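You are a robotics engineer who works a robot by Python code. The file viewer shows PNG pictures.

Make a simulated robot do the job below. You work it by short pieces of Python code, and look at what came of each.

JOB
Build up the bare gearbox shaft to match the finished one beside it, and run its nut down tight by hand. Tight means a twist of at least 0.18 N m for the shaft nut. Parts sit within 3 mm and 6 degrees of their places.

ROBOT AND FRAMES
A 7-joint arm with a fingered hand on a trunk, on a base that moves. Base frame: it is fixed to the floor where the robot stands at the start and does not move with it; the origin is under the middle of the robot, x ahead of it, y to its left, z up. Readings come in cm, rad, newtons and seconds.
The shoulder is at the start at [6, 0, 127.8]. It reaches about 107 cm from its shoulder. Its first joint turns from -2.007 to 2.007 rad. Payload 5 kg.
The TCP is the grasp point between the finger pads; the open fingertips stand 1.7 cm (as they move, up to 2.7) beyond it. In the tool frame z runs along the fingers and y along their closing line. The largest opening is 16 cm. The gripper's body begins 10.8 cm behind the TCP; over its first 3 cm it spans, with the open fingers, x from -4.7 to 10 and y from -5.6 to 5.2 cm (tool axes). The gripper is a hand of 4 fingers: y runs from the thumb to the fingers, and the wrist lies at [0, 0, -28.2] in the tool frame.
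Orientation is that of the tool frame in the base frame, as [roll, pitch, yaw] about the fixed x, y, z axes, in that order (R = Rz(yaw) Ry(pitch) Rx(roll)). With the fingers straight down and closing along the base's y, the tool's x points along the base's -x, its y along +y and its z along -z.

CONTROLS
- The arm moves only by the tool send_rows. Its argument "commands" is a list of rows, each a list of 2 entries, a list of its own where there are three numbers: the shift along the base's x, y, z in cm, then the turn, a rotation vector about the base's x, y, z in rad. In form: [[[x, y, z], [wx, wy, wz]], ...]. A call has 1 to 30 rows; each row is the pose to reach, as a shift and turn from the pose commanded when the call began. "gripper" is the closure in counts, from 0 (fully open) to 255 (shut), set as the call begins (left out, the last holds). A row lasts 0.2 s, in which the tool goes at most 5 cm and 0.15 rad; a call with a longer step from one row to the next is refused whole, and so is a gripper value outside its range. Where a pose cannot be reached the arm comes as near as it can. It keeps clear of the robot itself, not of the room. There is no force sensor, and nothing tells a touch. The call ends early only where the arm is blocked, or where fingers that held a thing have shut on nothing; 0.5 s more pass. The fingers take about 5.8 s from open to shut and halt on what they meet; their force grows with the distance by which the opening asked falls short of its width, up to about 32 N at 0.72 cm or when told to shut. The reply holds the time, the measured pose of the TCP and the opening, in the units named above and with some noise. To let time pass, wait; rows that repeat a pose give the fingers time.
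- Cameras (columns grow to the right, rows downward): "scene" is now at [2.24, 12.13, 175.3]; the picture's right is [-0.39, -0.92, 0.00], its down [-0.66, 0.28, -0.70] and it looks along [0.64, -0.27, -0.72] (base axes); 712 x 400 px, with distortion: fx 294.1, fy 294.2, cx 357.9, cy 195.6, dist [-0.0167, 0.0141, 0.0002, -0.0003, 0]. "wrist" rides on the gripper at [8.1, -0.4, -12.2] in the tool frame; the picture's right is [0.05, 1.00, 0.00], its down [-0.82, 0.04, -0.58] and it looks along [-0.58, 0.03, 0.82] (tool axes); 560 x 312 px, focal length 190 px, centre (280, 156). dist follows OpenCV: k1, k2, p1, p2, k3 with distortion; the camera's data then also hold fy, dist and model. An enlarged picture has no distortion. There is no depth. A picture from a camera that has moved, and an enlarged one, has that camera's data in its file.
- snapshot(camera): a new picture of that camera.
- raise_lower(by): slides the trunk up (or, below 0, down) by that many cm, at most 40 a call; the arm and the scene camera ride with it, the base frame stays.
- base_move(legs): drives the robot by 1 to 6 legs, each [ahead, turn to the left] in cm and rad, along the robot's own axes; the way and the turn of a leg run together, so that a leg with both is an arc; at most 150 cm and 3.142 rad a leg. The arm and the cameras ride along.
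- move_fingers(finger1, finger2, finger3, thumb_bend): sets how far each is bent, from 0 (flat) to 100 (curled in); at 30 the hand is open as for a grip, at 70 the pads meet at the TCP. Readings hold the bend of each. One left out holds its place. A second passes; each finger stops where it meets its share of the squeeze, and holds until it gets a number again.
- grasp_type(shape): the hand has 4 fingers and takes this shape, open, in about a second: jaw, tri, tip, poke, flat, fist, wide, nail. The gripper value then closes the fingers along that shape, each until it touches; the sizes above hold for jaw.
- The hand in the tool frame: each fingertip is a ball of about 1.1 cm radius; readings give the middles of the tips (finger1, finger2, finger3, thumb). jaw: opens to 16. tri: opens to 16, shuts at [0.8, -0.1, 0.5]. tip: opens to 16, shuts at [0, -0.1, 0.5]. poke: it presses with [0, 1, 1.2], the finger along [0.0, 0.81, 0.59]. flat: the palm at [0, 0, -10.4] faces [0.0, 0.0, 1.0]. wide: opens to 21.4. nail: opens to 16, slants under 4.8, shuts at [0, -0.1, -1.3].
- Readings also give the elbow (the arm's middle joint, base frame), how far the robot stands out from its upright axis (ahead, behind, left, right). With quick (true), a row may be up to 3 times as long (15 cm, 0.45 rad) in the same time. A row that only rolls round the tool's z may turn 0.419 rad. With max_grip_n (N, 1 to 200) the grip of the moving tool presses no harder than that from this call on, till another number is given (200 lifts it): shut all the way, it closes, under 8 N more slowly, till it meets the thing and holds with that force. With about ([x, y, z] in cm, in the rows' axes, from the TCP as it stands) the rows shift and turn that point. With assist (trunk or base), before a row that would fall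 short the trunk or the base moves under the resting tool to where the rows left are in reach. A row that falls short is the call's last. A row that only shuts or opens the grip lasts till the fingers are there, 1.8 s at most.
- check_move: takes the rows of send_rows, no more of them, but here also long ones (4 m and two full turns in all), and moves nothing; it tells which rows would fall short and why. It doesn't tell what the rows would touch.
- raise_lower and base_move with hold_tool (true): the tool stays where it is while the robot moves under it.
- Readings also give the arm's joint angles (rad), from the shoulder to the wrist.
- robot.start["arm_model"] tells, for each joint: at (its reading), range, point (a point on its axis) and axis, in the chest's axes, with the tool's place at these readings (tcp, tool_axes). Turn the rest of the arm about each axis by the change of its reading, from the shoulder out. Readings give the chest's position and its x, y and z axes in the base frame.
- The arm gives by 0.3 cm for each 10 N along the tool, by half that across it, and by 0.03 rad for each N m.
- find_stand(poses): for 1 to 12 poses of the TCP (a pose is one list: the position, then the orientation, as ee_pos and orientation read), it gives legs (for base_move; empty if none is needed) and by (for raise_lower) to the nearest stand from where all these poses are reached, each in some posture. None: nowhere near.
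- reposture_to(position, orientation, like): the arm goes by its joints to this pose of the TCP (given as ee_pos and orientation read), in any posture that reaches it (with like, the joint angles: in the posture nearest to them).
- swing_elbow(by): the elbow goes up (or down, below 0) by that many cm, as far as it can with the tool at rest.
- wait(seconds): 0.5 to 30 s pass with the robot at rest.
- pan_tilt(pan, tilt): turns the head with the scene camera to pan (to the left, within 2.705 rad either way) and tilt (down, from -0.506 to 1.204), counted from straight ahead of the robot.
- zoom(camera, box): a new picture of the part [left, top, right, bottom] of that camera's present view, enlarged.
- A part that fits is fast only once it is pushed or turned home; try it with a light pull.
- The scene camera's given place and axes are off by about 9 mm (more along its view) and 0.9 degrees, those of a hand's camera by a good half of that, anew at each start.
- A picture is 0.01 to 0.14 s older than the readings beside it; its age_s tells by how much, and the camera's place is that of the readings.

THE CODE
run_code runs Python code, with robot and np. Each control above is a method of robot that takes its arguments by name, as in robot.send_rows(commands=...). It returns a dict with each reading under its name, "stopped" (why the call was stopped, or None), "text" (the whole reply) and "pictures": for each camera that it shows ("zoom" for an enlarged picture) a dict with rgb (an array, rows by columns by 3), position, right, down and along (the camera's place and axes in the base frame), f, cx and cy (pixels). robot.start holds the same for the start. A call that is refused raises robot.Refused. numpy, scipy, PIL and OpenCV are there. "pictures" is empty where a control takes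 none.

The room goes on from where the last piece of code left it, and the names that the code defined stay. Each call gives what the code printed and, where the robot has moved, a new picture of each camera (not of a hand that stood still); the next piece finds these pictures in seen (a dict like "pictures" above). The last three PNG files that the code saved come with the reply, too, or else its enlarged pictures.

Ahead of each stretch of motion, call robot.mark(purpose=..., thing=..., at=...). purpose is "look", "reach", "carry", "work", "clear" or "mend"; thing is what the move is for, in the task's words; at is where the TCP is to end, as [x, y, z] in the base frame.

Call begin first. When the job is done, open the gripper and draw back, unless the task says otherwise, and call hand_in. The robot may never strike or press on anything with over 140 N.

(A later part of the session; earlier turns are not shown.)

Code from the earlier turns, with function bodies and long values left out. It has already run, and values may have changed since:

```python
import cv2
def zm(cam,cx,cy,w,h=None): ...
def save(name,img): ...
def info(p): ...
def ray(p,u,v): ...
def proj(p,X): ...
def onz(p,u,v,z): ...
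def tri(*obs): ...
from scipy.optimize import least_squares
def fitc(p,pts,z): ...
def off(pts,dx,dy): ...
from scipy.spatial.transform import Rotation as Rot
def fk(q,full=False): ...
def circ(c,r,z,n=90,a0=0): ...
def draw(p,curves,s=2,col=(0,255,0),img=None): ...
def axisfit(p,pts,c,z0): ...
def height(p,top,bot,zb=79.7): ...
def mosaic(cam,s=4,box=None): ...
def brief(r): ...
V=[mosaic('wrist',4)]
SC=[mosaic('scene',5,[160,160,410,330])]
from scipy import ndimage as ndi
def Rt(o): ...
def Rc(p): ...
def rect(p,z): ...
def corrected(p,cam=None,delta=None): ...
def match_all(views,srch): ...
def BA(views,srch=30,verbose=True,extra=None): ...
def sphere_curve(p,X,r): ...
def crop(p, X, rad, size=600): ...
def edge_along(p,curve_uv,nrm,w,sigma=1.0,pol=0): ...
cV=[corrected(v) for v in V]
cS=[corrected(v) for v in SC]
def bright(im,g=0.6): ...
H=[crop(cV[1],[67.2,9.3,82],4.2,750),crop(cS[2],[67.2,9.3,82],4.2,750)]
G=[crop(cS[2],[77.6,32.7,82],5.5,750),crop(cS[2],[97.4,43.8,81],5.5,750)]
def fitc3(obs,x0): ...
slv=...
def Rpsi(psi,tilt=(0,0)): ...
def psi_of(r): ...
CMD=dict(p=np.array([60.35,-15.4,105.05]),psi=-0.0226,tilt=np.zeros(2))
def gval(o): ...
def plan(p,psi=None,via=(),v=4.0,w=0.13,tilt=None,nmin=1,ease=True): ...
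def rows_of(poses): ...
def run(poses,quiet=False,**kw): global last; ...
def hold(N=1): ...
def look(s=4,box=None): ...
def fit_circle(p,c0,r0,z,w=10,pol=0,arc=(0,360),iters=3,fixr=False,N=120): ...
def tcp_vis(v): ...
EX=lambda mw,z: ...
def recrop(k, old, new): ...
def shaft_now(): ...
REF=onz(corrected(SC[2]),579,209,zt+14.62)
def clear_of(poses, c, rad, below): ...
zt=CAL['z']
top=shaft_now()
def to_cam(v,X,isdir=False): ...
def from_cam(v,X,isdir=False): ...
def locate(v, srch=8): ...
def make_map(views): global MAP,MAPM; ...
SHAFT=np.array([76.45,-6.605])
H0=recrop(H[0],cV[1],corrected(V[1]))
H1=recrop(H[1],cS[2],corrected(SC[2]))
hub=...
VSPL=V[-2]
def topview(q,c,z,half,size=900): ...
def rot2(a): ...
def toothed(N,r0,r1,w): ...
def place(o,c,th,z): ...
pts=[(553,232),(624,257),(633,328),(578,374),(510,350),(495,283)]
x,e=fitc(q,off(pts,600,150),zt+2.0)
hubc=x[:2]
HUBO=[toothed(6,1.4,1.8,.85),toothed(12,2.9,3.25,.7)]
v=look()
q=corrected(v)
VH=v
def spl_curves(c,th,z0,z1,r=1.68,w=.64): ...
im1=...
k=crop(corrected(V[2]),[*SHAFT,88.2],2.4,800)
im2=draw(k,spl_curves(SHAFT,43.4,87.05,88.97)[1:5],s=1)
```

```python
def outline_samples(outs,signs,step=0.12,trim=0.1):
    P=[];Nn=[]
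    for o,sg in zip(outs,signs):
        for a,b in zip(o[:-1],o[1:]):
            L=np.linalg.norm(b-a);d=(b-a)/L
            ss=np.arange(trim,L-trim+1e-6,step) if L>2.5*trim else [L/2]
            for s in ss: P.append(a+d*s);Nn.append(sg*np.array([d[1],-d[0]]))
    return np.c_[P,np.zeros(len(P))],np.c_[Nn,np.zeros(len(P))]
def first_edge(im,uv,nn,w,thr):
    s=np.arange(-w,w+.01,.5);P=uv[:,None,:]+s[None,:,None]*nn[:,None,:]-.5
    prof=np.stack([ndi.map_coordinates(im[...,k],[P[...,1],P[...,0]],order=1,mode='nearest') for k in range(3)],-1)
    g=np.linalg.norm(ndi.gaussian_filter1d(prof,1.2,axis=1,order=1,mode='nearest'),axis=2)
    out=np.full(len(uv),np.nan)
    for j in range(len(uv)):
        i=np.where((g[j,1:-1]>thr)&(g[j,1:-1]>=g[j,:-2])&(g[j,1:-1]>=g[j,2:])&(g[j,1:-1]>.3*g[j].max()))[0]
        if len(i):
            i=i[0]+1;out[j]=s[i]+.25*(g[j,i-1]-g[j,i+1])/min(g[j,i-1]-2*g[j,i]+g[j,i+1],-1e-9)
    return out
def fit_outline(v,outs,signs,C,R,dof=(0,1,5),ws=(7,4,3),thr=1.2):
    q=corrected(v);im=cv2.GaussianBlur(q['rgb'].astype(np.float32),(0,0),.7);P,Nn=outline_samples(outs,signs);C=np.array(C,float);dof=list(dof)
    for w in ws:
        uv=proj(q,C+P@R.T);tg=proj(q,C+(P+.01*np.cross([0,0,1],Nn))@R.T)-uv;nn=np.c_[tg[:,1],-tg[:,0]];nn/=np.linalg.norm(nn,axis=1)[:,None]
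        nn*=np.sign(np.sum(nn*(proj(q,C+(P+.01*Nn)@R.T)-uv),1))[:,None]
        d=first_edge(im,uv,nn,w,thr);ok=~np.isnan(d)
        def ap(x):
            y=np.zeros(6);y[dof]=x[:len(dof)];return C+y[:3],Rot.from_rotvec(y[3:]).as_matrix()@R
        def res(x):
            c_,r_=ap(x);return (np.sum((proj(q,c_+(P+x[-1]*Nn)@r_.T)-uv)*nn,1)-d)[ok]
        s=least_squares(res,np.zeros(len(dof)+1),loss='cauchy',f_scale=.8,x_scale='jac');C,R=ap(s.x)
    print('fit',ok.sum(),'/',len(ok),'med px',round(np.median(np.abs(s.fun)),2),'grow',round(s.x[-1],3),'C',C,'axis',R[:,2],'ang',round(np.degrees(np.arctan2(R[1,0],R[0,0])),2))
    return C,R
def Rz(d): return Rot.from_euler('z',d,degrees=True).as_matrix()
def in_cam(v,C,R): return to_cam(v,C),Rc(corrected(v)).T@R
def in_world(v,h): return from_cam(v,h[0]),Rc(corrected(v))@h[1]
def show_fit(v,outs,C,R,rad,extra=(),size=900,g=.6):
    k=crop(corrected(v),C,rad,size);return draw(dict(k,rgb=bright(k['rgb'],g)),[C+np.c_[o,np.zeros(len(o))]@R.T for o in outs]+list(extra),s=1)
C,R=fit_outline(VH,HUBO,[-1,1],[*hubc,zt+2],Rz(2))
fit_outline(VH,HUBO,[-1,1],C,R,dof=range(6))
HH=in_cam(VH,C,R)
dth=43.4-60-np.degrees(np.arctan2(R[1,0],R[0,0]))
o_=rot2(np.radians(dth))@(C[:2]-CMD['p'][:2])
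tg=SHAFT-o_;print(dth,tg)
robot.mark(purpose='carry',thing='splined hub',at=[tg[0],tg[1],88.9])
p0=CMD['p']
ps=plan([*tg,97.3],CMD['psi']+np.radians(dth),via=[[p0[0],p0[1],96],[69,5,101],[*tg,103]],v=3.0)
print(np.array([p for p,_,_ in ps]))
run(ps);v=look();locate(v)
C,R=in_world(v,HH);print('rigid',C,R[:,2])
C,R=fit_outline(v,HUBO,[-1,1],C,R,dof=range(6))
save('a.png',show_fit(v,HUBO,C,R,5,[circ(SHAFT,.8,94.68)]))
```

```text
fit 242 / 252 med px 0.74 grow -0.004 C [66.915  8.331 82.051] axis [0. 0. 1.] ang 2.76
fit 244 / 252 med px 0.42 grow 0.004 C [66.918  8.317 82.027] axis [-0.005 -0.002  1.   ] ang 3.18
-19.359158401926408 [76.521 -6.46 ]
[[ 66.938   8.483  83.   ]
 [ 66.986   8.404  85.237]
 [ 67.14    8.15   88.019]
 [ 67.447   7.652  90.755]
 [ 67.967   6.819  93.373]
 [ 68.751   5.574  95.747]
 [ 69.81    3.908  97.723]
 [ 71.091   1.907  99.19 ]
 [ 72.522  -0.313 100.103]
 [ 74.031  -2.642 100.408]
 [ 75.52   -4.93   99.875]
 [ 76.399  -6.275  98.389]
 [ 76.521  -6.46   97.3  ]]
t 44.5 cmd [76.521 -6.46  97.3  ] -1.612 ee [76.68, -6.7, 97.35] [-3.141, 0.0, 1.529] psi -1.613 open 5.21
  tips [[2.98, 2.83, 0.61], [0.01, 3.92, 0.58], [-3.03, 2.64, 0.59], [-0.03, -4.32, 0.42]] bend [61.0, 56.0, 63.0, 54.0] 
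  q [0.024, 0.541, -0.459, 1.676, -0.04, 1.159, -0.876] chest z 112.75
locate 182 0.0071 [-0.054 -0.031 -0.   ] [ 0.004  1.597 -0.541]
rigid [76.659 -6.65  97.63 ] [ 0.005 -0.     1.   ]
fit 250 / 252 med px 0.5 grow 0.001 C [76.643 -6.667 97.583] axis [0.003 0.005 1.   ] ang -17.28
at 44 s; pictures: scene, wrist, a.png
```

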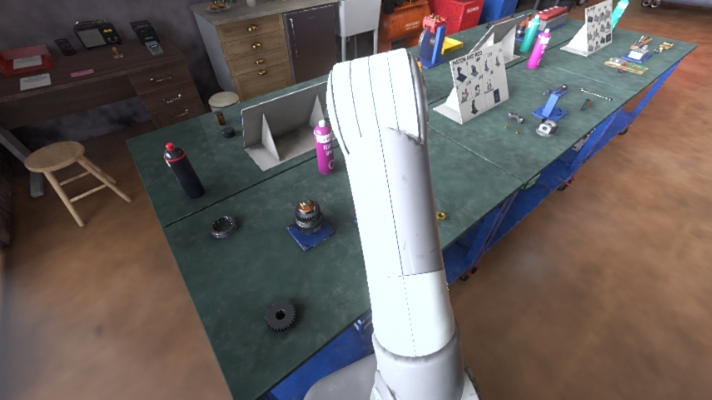

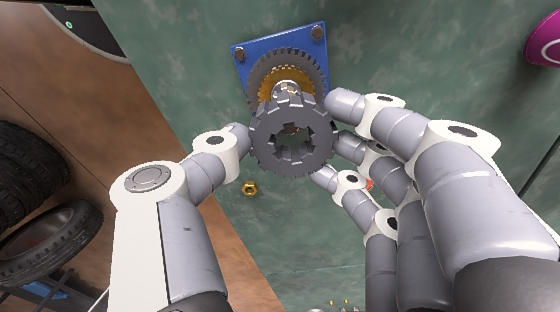

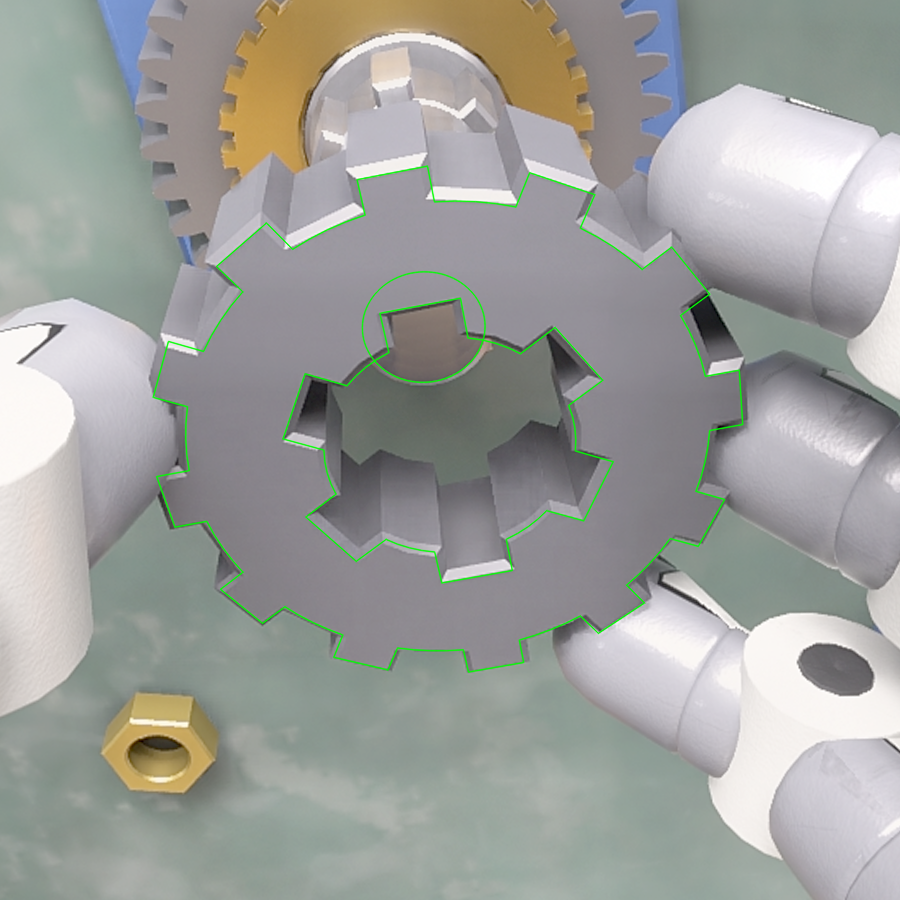

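```python
def ang(R): return np.degrees(np.arctan2(R[1,0],R[0,0]))
def tipfit(v):
    k=crop(corrected(v),[*SHAFT,94.68],2.0,700);x,e=fit_circle(k,SHAFT,.8,94.68,w=14);print('tip',x,round(e,4));return x[:2]
d=SHAFT-C[:2];p1=CMD['p']+[d[0],d[1],-3.85]
run(plan(p1,CMD['psi']+np.radians(-16.6-ang(R)),via=[[p1[0],p1[1],96.8]],v=1.2))
v=look();locate(v);C,R=in_world(v,HH);print('rigid',C,R[:,2])
C,R=fit_outline(v,HUBO,[-1,1],C,R,dof=range(6));tp=tipfit(v)
save('a.png',show_fit(v,HUBO,C,R,5,[circ(SHAFT,.8,94.68)]))
```

```text
t 45.9 cmd [76.327 -6.397 93.45 ] -1.6 ee [76.5, -6.47, 93.49] [-3.141, -0.001, 1.538] psi -1.604 open 5.17
  tips [[3.01, 2.8, 0.68], [0.01, 3.92, 0.58], [-3.03, 2.64, 0.59], [-0.03, -4.32, 0.42]] bend [61.0, 56.0, 63.0, 54.0] 
  q [0.04, 0.59, -0.433, 1.714, 0.017, 1.058, -0.871] chest z 112.75
locate 174 0.0076 [ 0.007  0.226 -0.038] [0.161 1.143 0.84 ]
rigid [76.426 -6.464 93.548] [ 0.005 -0.001  1.   ]
fit 235 / 252 med px 0.64 grow -0.028 C [76.407 -6.399 93.61 ] axis [0.006 0.012 1.   ] ang -16.19
tip [76.464 -6.618  0.806] 0.0024
at 46 s; pictures: scene, wrist, a.png
```

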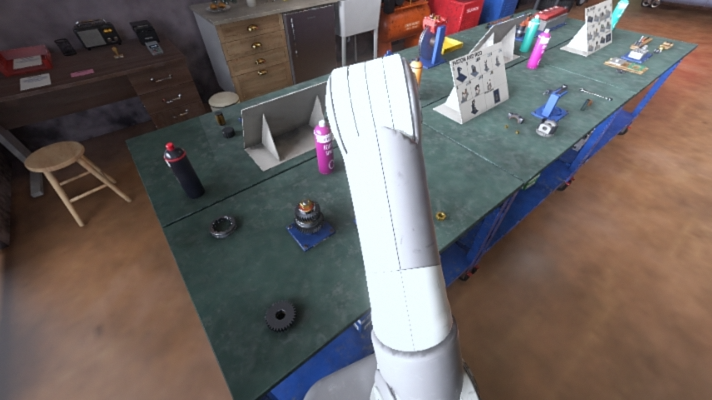

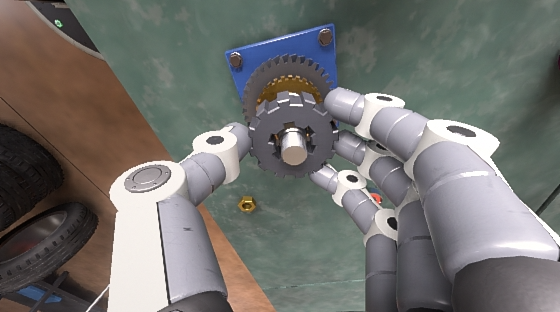

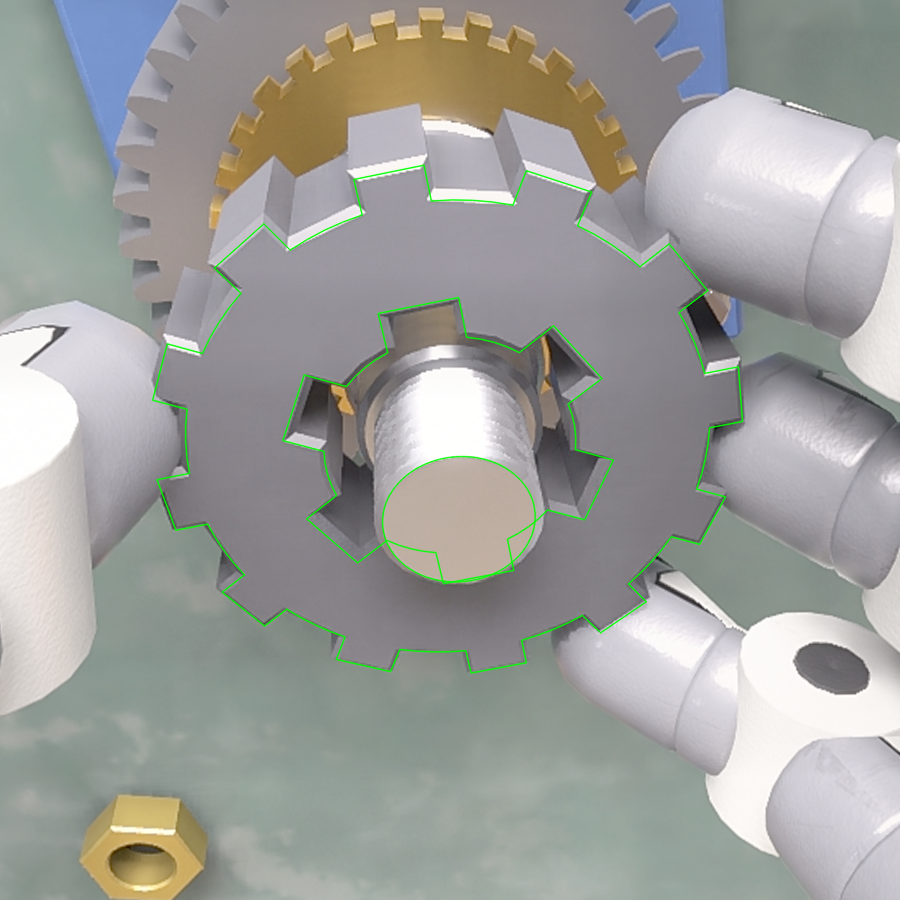

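```python
def state(H_,outs,signs,fit=True):
    v=look();locate(v);C,R=in_world(v,H_);print('rigid',C,R[:,2],round(ang(R),2))
    if fit: C,R=fit_outline(v,outs,signs,C,R,dof=range(6))
    return v,C,R
p1=CMD['p']+[.04,-.15,-.7]
run([(CMD['p']+[.04,-.15,0],CMD['psi'],CMD['tilt']),(p1+[0,0,.5],CMD['psi'],CMD['tilt']),(p1+[0,0,.25],CMD['psi'],CMD['tilt']),(p1,CMD['psi'],CMD['tilt'])])
v,C,R=state(HH,HUBO,[-1,1]);tp=tipfit(v)
if C[2]<93.15:
    run(plan(CMD['p']+[0,0,91.25-C[2]],v=.6))
    v,C,R=state(HH,HUBO,[-1,1]);tp=tipfit(v)
save('a.png',show_fit(v,HUBO,C,R,4,[circ(SHAFT,.8,94.68)]))
```

```text
t 47.1 cmd [76.367 -6.547 92.75 ] -1.6 ee [76.48, -6.72, 92.87] [-3.141, -0.001, 1.538] psi -1.604 open 5.15
  tips [[3.01, 2.8, 0.68], [0.01, 3.92, 0.58], [-3.03, 2.64, 0.59], [-0.03, -4.32, 0.42]] bend [61.0, 56.0, 63.0, 54.0] 
  q [0.049, 0.599, -0.429, 1.716, 0.024, 1.045, -0.874] chest z 112.75
locate 167 0.0075 [-0.058  0.112  0.001] [ 2.496 -0.868  0.828]
rigid [76.436 -6.673 93.013] [ 0.004 -0.001  1.   ] -15.91
fit 224 / 252 med px 0.65 grow -0.028 C [76.427 -6.61  93.071] axis [0.005 0.016 1.   ] ang -16.19
tip [76.469 -6.614  0.805] 0.0026
t 48.4 cmd [76.367 -6.547 90.929] -1.6 ee [76.5, -6.6, 90.88] [-3.141, -0.001, 1.538] psi -1.604 open 5.15
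  tips [[3.01, 2.8, 0.68], [0.01, 3.92, 0.58], [-3.03, 2.64, 0.59], [-0.03, -4.32, 0.42]] bend [61.0, 56.0, 63.0, 54.0] 
  q [0.056, 0.627, -0.415, 1.724, 0.051, 1.002, -0.869] chest z 112.75
locate 173 0.0068 [-0.105  0.018  0.006] [-1.272 -0.107  0.462]
rigid [76.452 -6.625 91.074] [ 0.005 -0.001  1.   ] -15.92
fit 225 / 252 med px 0.7 grow -0.021 C [76.44  -6.576 91.112] axis [0.006 0.014 1.   ] ang -16.08
tip [76.464 -6.611  0.805] 0.0018
at 48 s; pictures: scene, wrist, a.png
```

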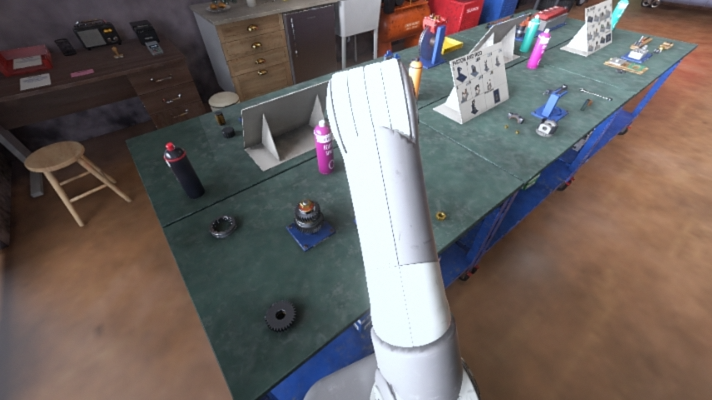

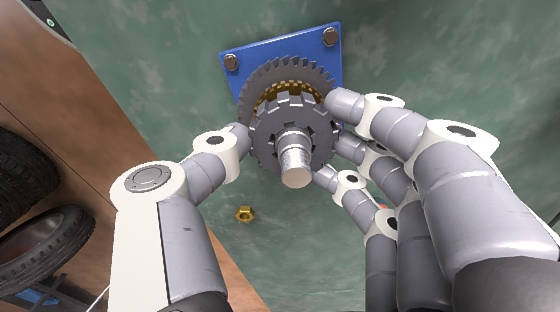

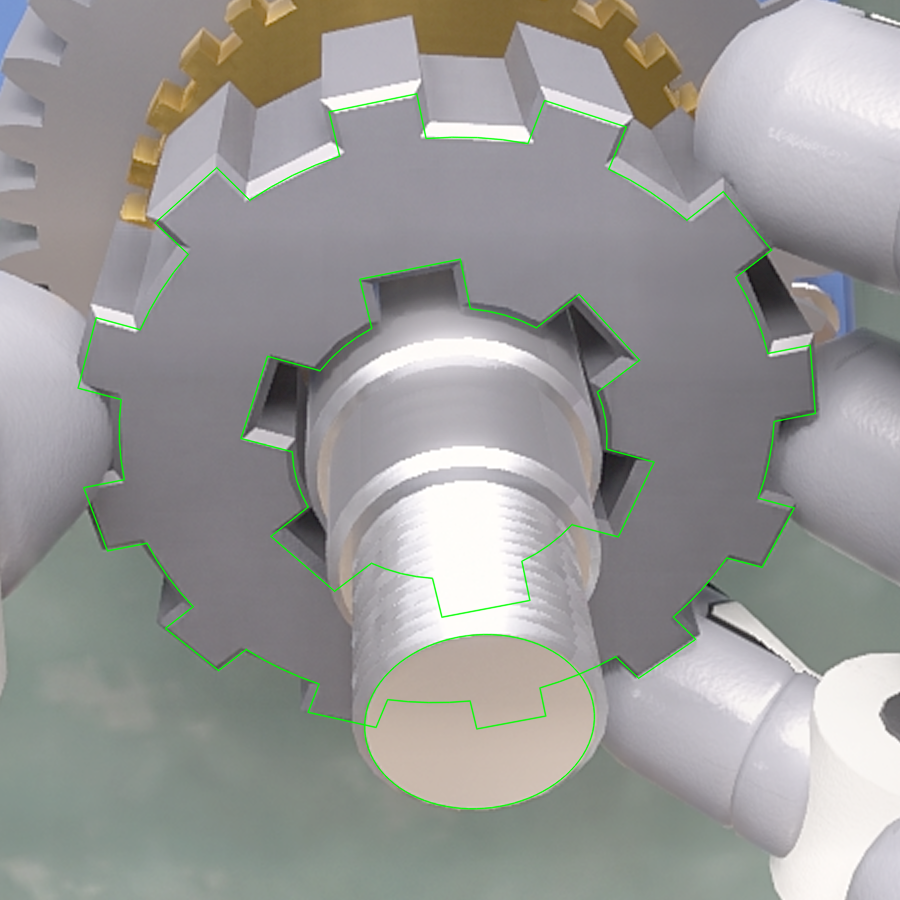

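```python
run(plan(CMD['p']+[.01,0,-.6],CMD['psi']-np.radians(.45),v=.25,ease=False))
v,C,R=state(HH,HUBO,[-1,1])
if C[2]<90.72:
    run(plan([*CMD['p'][:2],88.8],v=.6))
    v,C,R=state(HH,HUBO,[-1,1]);tp=tipfit(v)
save('a.png',show_fit(v,HUBO,C,R,5,[circ(SHAFT,.8,94.68)]))
```

```text
t 49.3 cmd [76.377 -6.547 90.329] -1.608 ee [76.4, -6.57, 90.43] [-3.141, -0.001, 1.538] psi -1.604 open 5.15
  tips [[3.01, 2.8, 0.68], [0.01, 3.92, 0.58], [-3.03, 2.64, 0.59], [-0.03, -4.32, 0.42]] bend [61.0, 56.0, 63.0, 54.0] 
  q [0.059, 0.634, -0.412, 1.728, 0.058, 0.99, -0.867] chest z 112.75
locate 158 0.007 [-0.079  0.164  0.037] [ 1.16  -1.441  1.077]
rigid [76.459 -6.614 90.582] [ 0.004 -0.     1.   ] -15.93
fit 228 / 252 med px 0.69 grow -0.016 C [76.454 -6.579 90.595] axis [0.004 0.016 1.   ] ang -15.96
t 50.4 cmd [76.377 -6.547 88.8  ] -1.608 ee [76.43, -6.52, 88.87] [-3.141, -0.001, 1.538] psi -1.604 open 5.15
  tips [[3.01, 2.8, 0.68], [0.01, 3.92, 0.58], [-3.03, 2.64, 0.59], [-0.03, -4.32, 0.42]] bend [61.0, 56.0, 62.0, 54.0] 
  q [0.068, 0.658, -0.401, 1.731, 0.079, 0.956, -0.867] chest z 112.75
locate 144 0.0072 [-0.11   0.025  0.007] [0.846 0.162 0.853]
rigid [76.462 -6.635 89.084] [ 0.004 -0.001  1.   ] -15.95
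fit 225 / 252 med px 0.46 grow 0.005 C [76.462 -6.656 89.027] axis [0.003 0.008 1.   ] ang -15.5
tip [76.462 -6.597  0.804] 0.0021
at 50 s; pictures: scene, wrist, a.png
```

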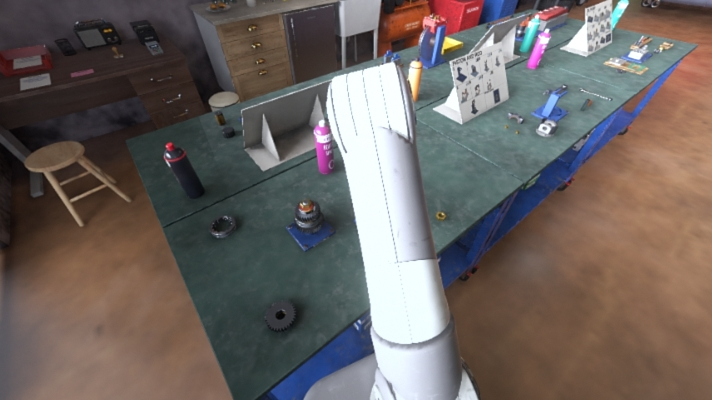

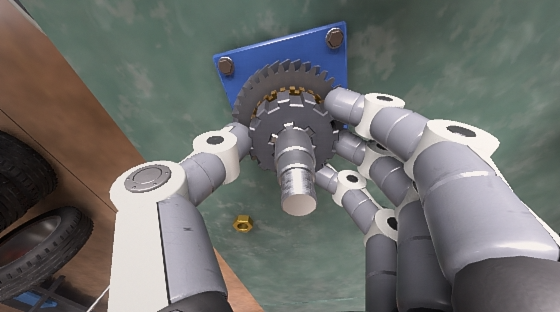

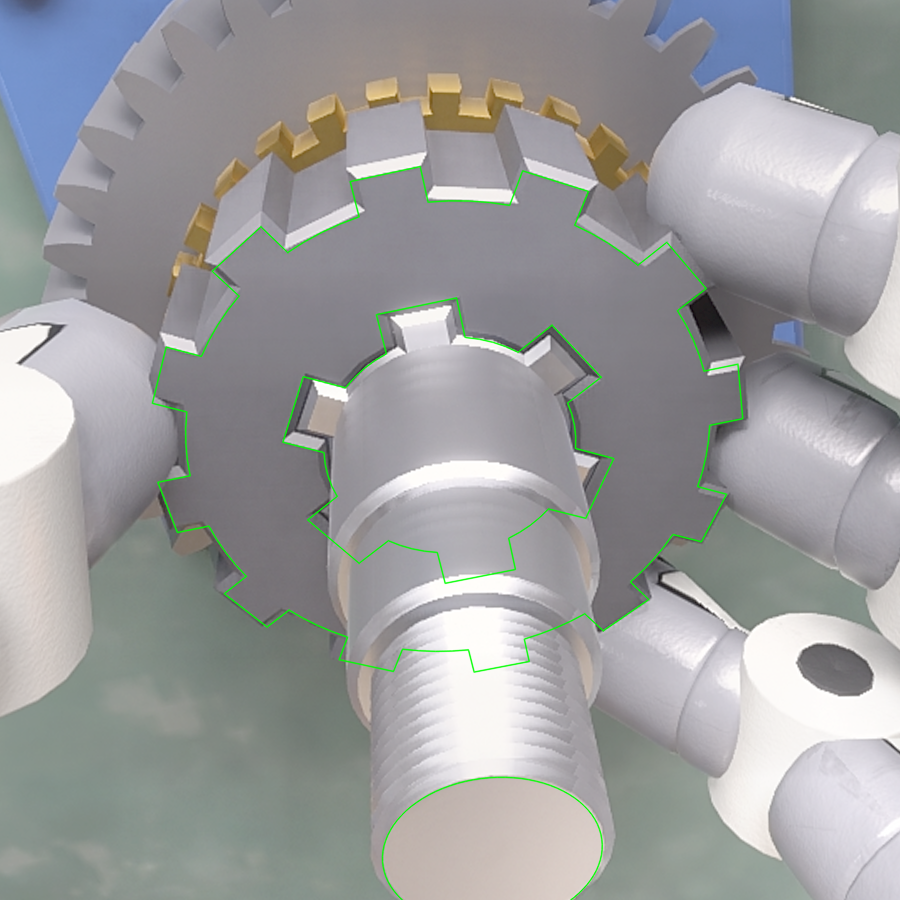

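```python
G1=recrop(G[1],cS[2],corrected(SC[2]))
for h in (1.6,1.8): print(h,fitc(G1,slv,zt+h))
xs,e=fitc(G1,off([(915,600),(990,660),(1100,678),(1270,635),(1400,520),(1443,400)],-750,0),zt);print(xs)
SLO=[toothed(12,3.05,3.42,.95)]
k=crop(corrected(SC[2]),[*xs[:2],zt+1],5.2,900)
ims=[bright(topview(corrected(s_),xs,zt+1.7,5,700)) for s_ in (SC[2],SC[1])]
save('a.png',np.hstack(ims))
ps=plan([xs[0]-.3,xs[1]-.1,87],-1.25,via=[[76.4,-6.5,106],[84,18,103],[94,41,101]],v=4.2)
print(len(ps),robot.check_move(commands=rows_of(ps+[(np.array([xs[0],xs[1],81.8]),-1.25,CMD['tilt'])]))['text'],clear_of(ps,REF,9,1.8))
print(np.array([p for p,_,_ in ps]))
```

```text
1.6 (array([97.323, 42.686,  4.252]), np.float64(0.1448716469412359))
1.8 (array([97.13 , 42.646,  4.241]), np.float64(0.14450558204057096))
[97.194 42.718  4.296]
18 every row is in reach
fingertips at the last pose, as now bent (base frame): [[99.0, 46.4, 81.2], [101.0, 43.9, 81.3], [100.7, 40.6, 81.3], [93.2, 41.3, 81.5]] 3.640938389359207
[[ 76.406  -6.458  90.396]
 [ 76.652  -5.684  93.478]
 [ 77.361  -3.506  96.721]
 [ 78.407  -0.378  98.954]
 [ 79.625   3.166 100.331]
 [ 80.929   6.861 101.116]
 [ 82.284  10.603 101.484]
 [ 83.678  14.35  101.536]
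 [ 85.103  18.079 101.324]
 [ 86.559  21.775 100.873]
 [ 88.043  25.423 100.186]
 [ 89.555  29.001  99.24 ]
 [ 91.092  32.473  97.991]
 [ 92.642  35.771  96.353]
 [ 94.174  38.758  94.191]
 [ 95.598  41.149  91.338]
 [ 96.533  42.333  88.53 ]
 [ 96.894  42.618  87.   ]]
at 50 s; pictures: scene, wrist, a.png
```

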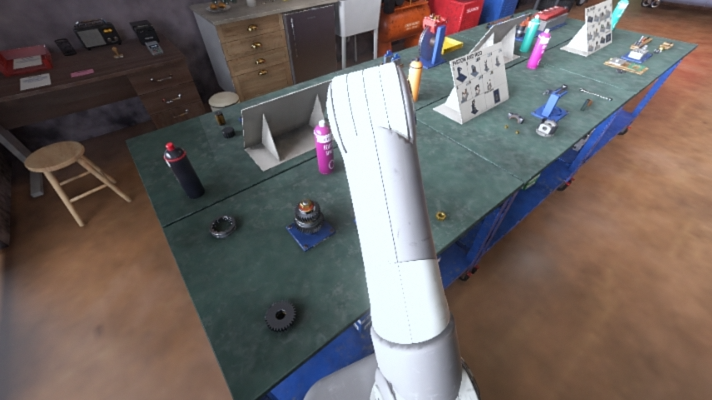

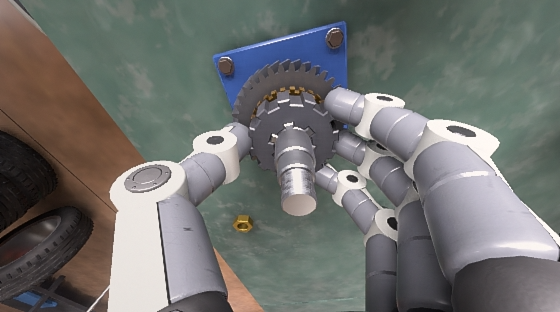

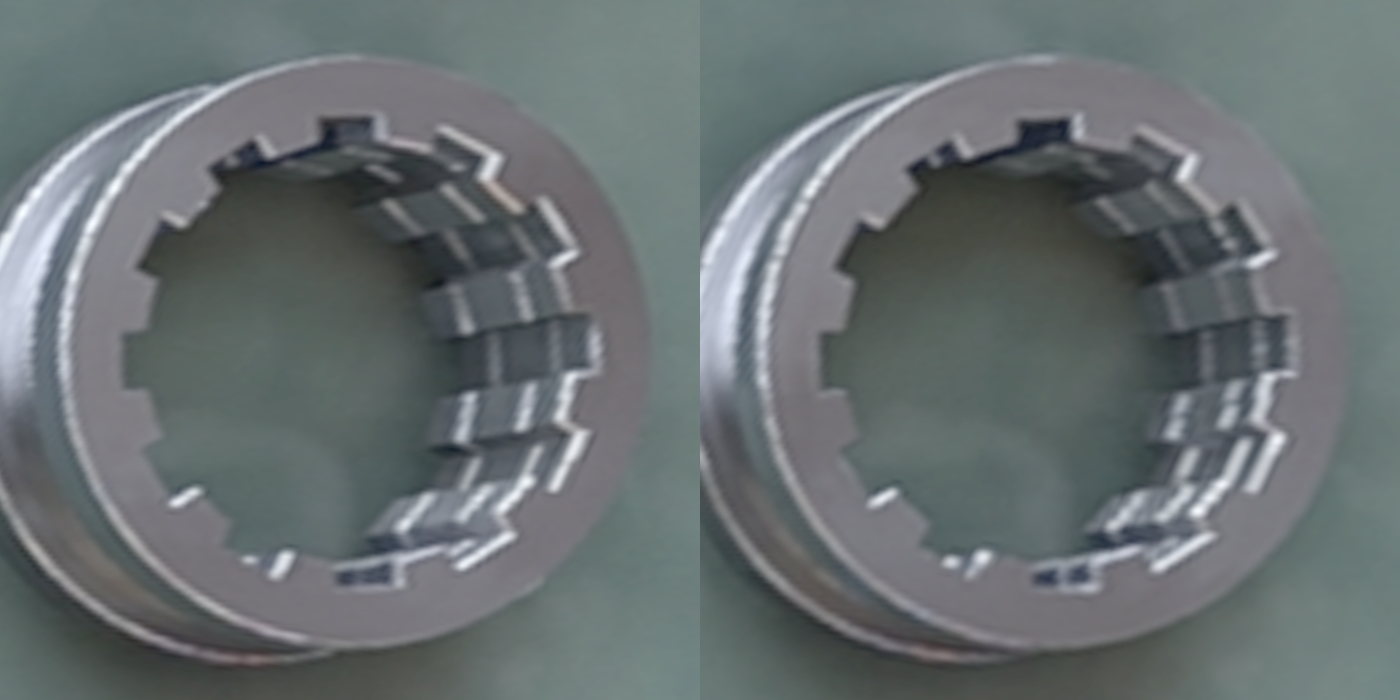

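```python
robot.mark(purpose='clear',thing='splined hub',at=[76.4,-6.5,88.9])
run(hold(1),gripper=gval(11.3))
v=look();locate(v);Ch,Rh=fit_outline(v,HUBO,[-1,1],[*C[:2],89.05],Rz(-16));tp=tipfit(v)
if last['opening']>9.5:
    robot.mark(purpose='reach',thing='sleeve',at=[xs[0],xs[1],81.9])
    run(ps);v=look();locate(v)
    SLO=[toothed(12,3.05,3.42,.95),circ([0,0],4.2,0,72)[:,:2]]
    C,R=fit_outline(v,SLO,[-1,1],[xs[0],xs[1],zt+1.8],Rz(2.3),ws=(10,6,3));print(tcp_vis(v)[0])
    save('a.png',show_fit(v,SLO,C,R,5.5))
```

```text
t 52.0 cmd [76.377 -6.547 88.8  ] -1.608 ee [76.5, -6.71, 88.76] [-3.141, -0.001, 1.538] psi -1.604 open 11.29
  tips [[3.0, 6.67, 0.6], [-0.06, 6.77, 0.59], [-3.01, 6.67, 0.7], [-0.01, -6.91, 0.36]] bend [42.0, 42.0, 42.0, 42.0] 
  q [0.068, 0.66, -0.401, 1.73, 0.079, 0.956, -0.866] chest z 112.75
locate 81 0.0055 [-0.049  0.103 -0.057] [ 2.152 -0.036  0.147]
fit 223 / 252 med px 0.54 grow -0.011 C [76.44  -6.635 89.05 ] axis [0. 0. 1.] ang -16.69
tip [76.454 -6.593  0.804] 0.002
t 55.9 cmd [96.894 42.618 87.   ] -1.25 ee [96.93, 42.57, 87.13] [3.139, 0.002, 1.888] psi -1.254 open 11.3
  tips [[3.0, 6.67, 0.6], [-0.06, 6.77, 0.59], [-3.01, 6.67, 0.7], [-0.01, -6.91, 0.36]] bend [42.0, 42.0, 42.0, 42.0] 
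  q [-0.452, 1.297, -0.271, 0.492, -0.227, 1.635, -0.508] chest z 112.71
locate 224 0.0087 [-0.001  0.071 -0.04 ] [ 0.12   0.921 -0.268]
fit 324 / 324 med px 0.41 grow 0.012 C [97.087 42.567 81.851] axis [0. 0. 1.] ang 2.27
[96.985 42.735 87.178]
at 56 s; pictures: scene, wrist, a.png
```

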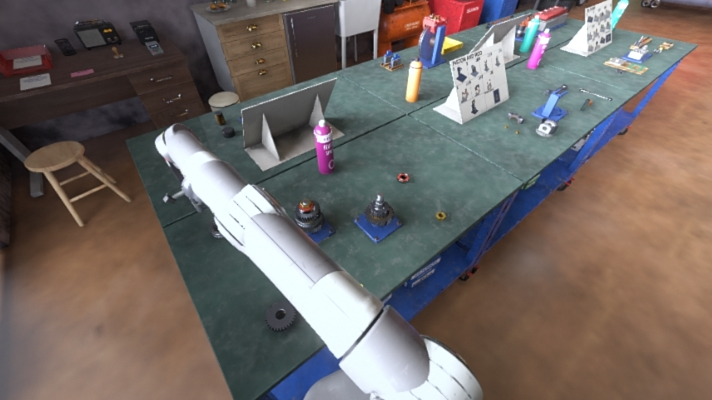

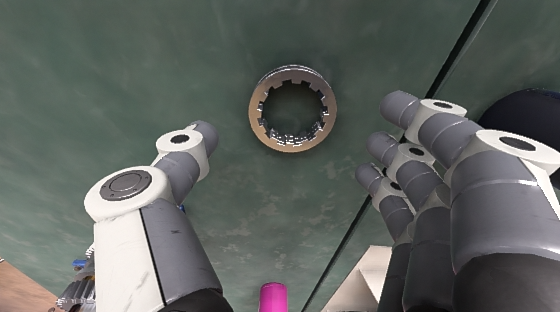

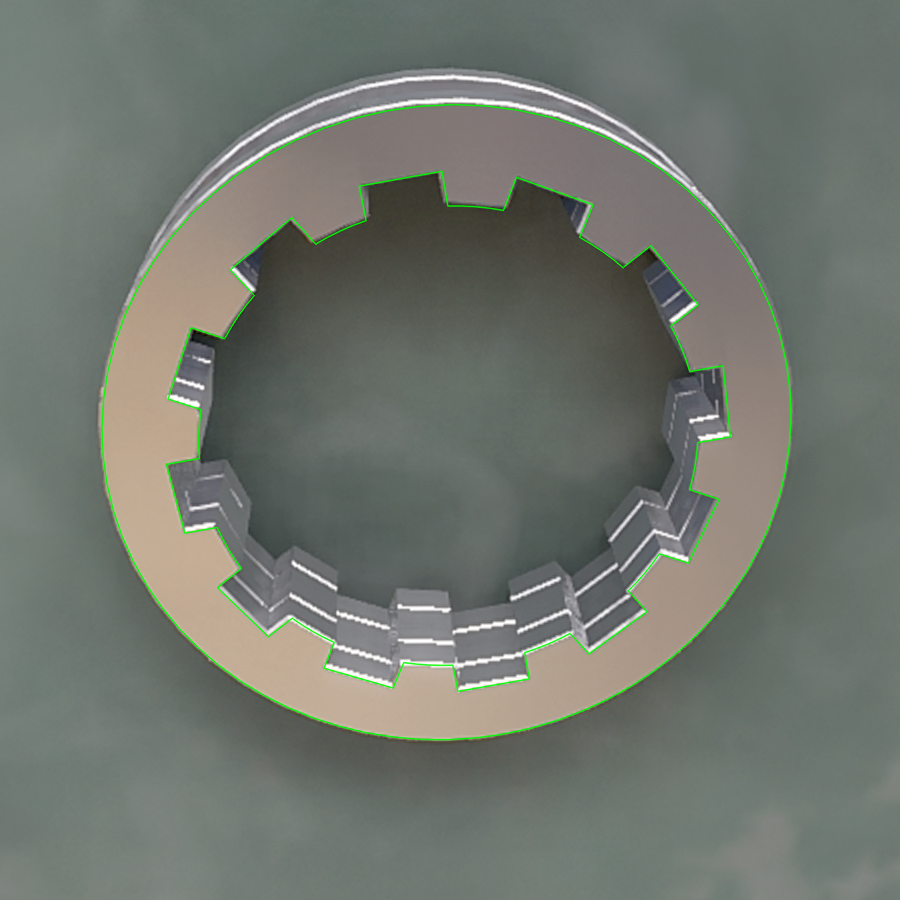

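```python
run(plan([97.03,42.52,81.95],v=1.6))
v=look();locate(v);C0_=C.copy()
C,R=fit_outline(v,SLO,[-1,1],C,R,ws=(10,6,3));print(tcp_vis(v)[0])
save('a.png',show_fit(v,SLO,C,R,8))
```

```text
t 57.3 cmd [97.03 42.52 81.95] -1.25 ee [97.01, 42.55, 82.12] [3.138, 0.0, 1.888] psi -1.254 open 11.3
  tips [[3.0, 6.67, 0.6], [-0.06, 6.77, 0.59], [-3.01, 6.67, 0.7], [-0.01, -6.91, 0.36]] bend [42.0, 42.0, 42.0, 42.0] 
  q [-0.443, 1.365, -0.253, 0.485, -0.201, 1.553, -0.475] chest z 112.71
locate 136 0.0093 [-0.1    0.059  0.085] [0.754 0.375 0.256]
fit 324 / 324 med px 1.09 grow 0.02 C [97.102 42.557 81.851] axis [0. 0. 1.] ang 2.28
[97.17  42.572 82.17 ]
at 57 s; pictures: scene, wrist, a.png
```

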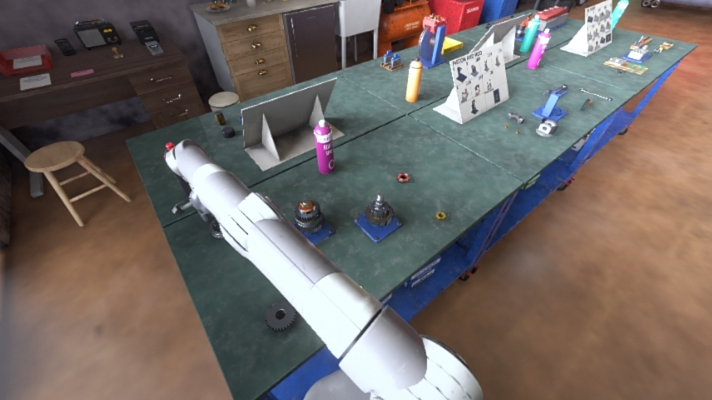

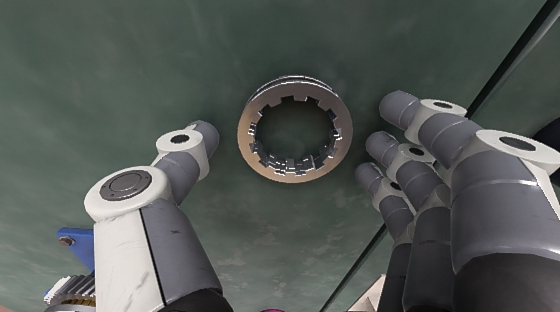

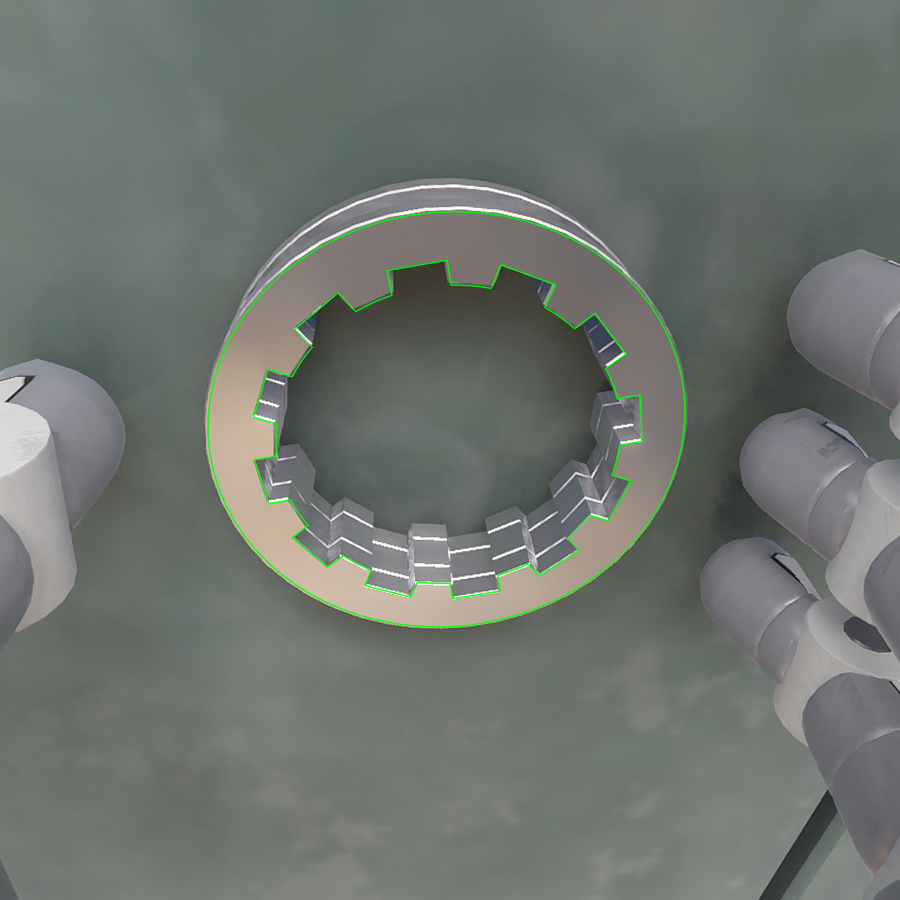

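```python
fit_outline(v,SLO,[-1,1],C,R,dof=range(6))
run(plan(CMD['p']+[0,0,-.17]),gripper=255,max_grip_n=18)
v=look();locate(v)
C,R=fit_outline(v,SLO,[-1,1],C,R,ws=(10,6,3),dof=range(6));print(tcp_vis(v)[0])
save('a.png',show_fit(v,SLO,C,R,7))
```

```text
fit 324 / 324 med px 0.27 grow 0.007 C [97.079 42.591 81.952] axis [-0.    -0.002  1.   ] ang 2.29
t 58.0 cmd [97.03 42.52 81.78] -1.25 ee [97.06, 42.58, 81.83] [3.138, 0.0, 1.888] psi -1.254 open 10.37
  tips [[2.96, 6.06, 0.62], [0.03, 5.97, 0.61], [-2.91, 6.07, 0.55], [0.07, -6.53, 0.35]] bend [45.0, 45.0, 45.0, 43.0] 
  q [-0.443, 1.368, -0.253, 0.483, -0.199, 1.55, -0.473] chest z 112.7
locate 129 0.0086 [-0.045  0.103  0.009] [ 0.047  1.13  -0.468]
fit 324 / 324 med px 0.28 grow 0.008 C [96.974 42.556 81.95 ] axis [-0.    -0.003  1.   ] ang 2.23
[97.182 42.56  81.939]
at 59 s; pictures: scene, wrist, a.png
```

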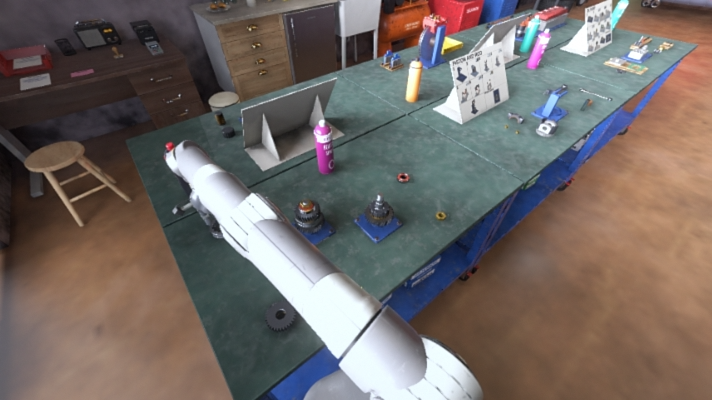

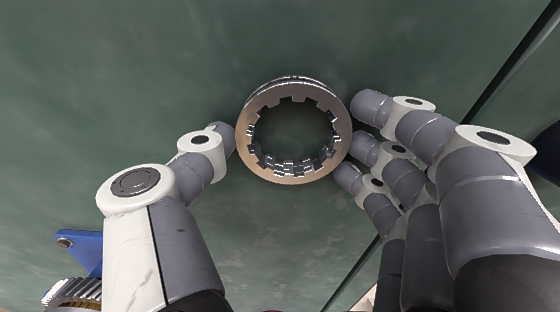

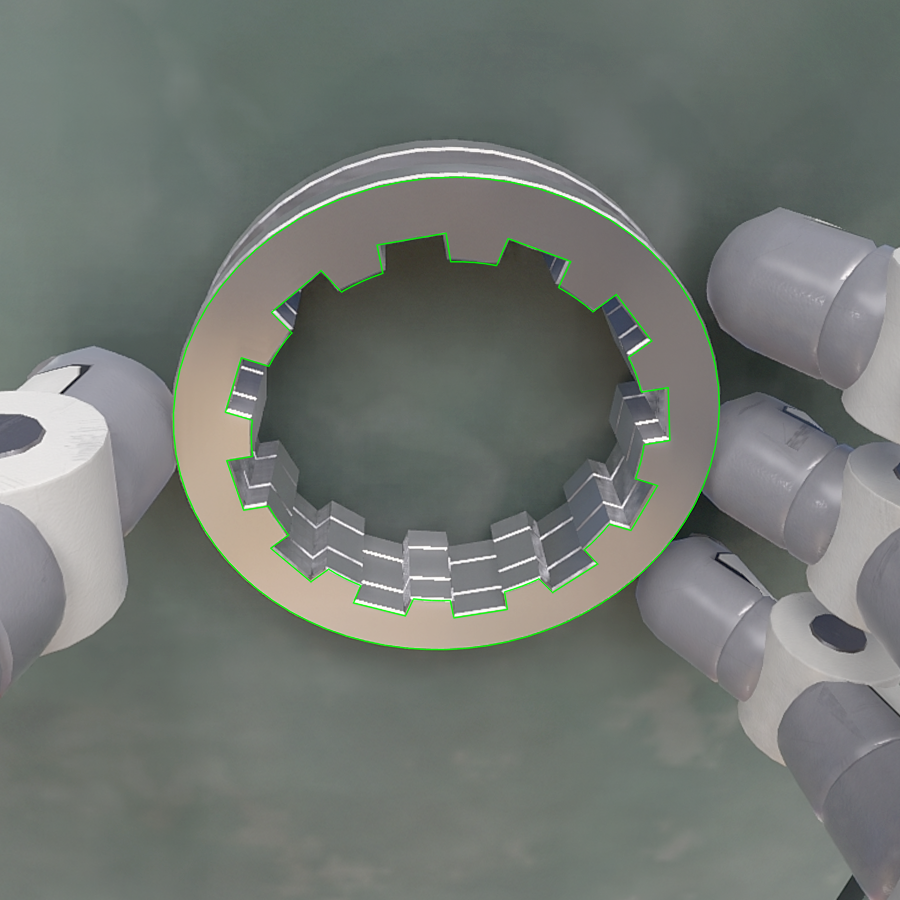

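```python
last=robot.wait(seconds=1.2);print(last['time'],last['fingertips'],last['opening'],last['ee_pos'])
v=look();locate(v)
C,R=fit_outline(v,SLO,[-1,1],C,R,ws=(10,6,3),dof=range(6));print(tcp_vis(v)[0])
save('a.png',show_fit(v,SLO,C,R,7))
```

```text
60.1 [[2.94, 4.11, 0.59], [-0.09, 4.94, 0.64], [-3.03, 3.71, 0.56], [0.03, -5.33, 0.44]] 7.17 [97.06, 42.57, 81.8]
locate 133 0.0086 [-0.059  0.098 -0.001] [-0.034  1.341 -0.538]
fit 320 / 324 med px 0.3 grow 0.009 C [97.004 42.566 81.941] axis [-0.001 -0.002  1.   ] ang 2.53
[97.177 42.543 81.919]
at 60 s; pictures: scene, wrist, a.png
```

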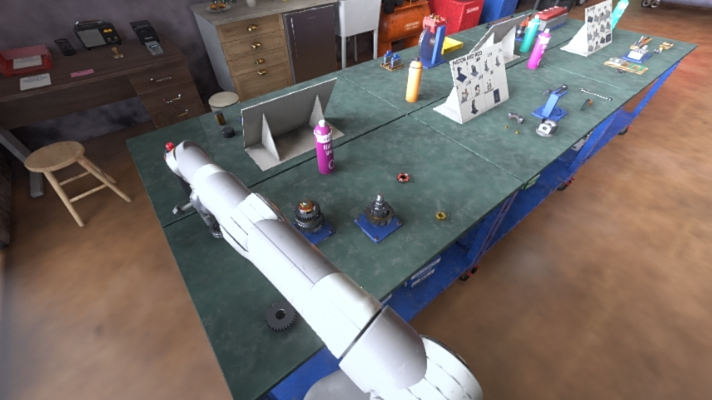

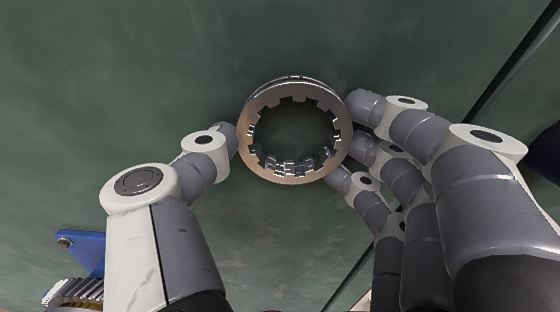

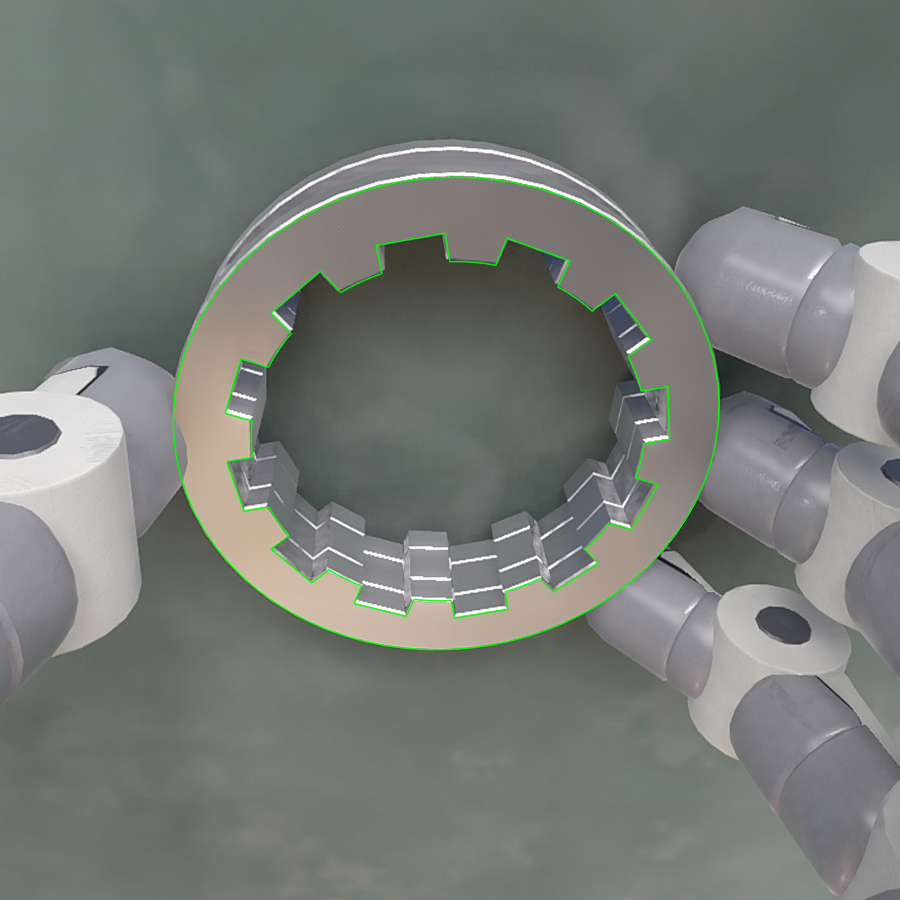

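```python
HS=in_cam(v,C,R)
dth=-16.6-ang(R)
o_=rot2(np.radians(dth))@(C[:2]-CMD['p'][:2]);tg=SHAFT-o_+[-.08,.05];print(dth,tg)
p0=CMD['p']
ps=plan([*tg,91.8],CMD['psi']+np.radians(dth),via=[[p0[0]-1,p0[1]-.5,97],[89,30,103],[79,3,101],[*tg,105],[*tg,104]],v=3.6)
print(np.array([p for p,_,_ in ps]),clear_of(ps,REF,7,1.9))
ck=robot.check_move(commands=rows_of(ps));print(ck['text'])
ok=all(np.linalg.norm(p[:2]-SHAFT)<1.0 or np.linalg.norm(p[:2]-SHAFT)>12 or p[2]>97.8 for p,_,_ in ps)
if 'every row' in ck['text'] and ok and clear_of(ps,REF,7,1.9)>2:
    robot.mark(purpose='carry',thing='sleeve',at=[tg[0],tg[1],88.9])
    run(ps);v,C,R=state(HS,SLO,[-1,1]);tp=tipfit(v)
    save('a.png',show_fit(v,SLO,C,R,5.5,[place(o,SHAFT,-16.6,89.05) for o in HUBO]))
```

```text
-19.12671635174232 [76.379 -6.607]
[[ 96.916  42.432  83.156]
 [ 96.54   41.971  85.855]
 [ 95.779  40.782  89.005]
 [ 94.741  38.932  91.727]
 [ 93.527  36.58   93.947]
 [ 92.228  33.908  95.714]
 [ 90.898  31.044  97.123]
 [ 89.564  28.062  98.261]
 [ 88.24   25.006  99.193]
 [ 86.931  21.898  99.966]
 [ 85.641  18.754 100.614]
 [ 84.371  15.583 101.159]
 [ 83.122  12.389 101.615]
 [ 81.895   9.176 101.99 ]
 [ 80.691   5.946 102.274]
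 [ 79.512   2.698 102.436]
 [ 78.364  -0.564 102.376]
 [ 77.278  -3.769 101.721]
 [ 76.555  -6.022  99.352]
 [ 76.395  -6.552  95.951]
 [ 76.38   -6.606  93.184]
 [ 76.379  -6.607  91.8  ]] 2.9157209415381464
every row is in reach
fingertips at the last pose, as now bent (base frame): [[80.6, -3.7, 91.3], [81.3, -6.8, 91.3], [80.1, -9.7, 91.3], [71.1, -6.6, 91.5]]
t 65.0 cmd [76.379 -6.607 91.8  ] -1.584 ee [76.57, -6.65, 91.84] [3.14, 0.006, 1.556] psi -1.586 open 7.12
  tips [[2.94, 4.11, 0.59], [-0.09, 4.94, 0.64], [-3.03, 3.71, 0.56], [-0.01, -5.27, 0.4]] bend [55.0, 51.0, 57.0, 50.0] 
  q [0.056, 0.613, -0.415, 1.717, 0.024, 1.021, -0.874] chest z 112.75
locate 125 0.0077 [-0.098  0.103 -0.046] [2.044 0.688 0.321]
rigid [76.589 -6.554 91.948] [0.003 0.005 1.   ] -16.55
fit 317 / 324 med px 0.23 grow 0.004 C [76.603 -6.549 91.932] axis [0.004 0.006 1.   ] ang -16.53
tip [76.461 -6.604  0.805] 0.0025
at 65 s; pictures: scene, wrist, a.png
```

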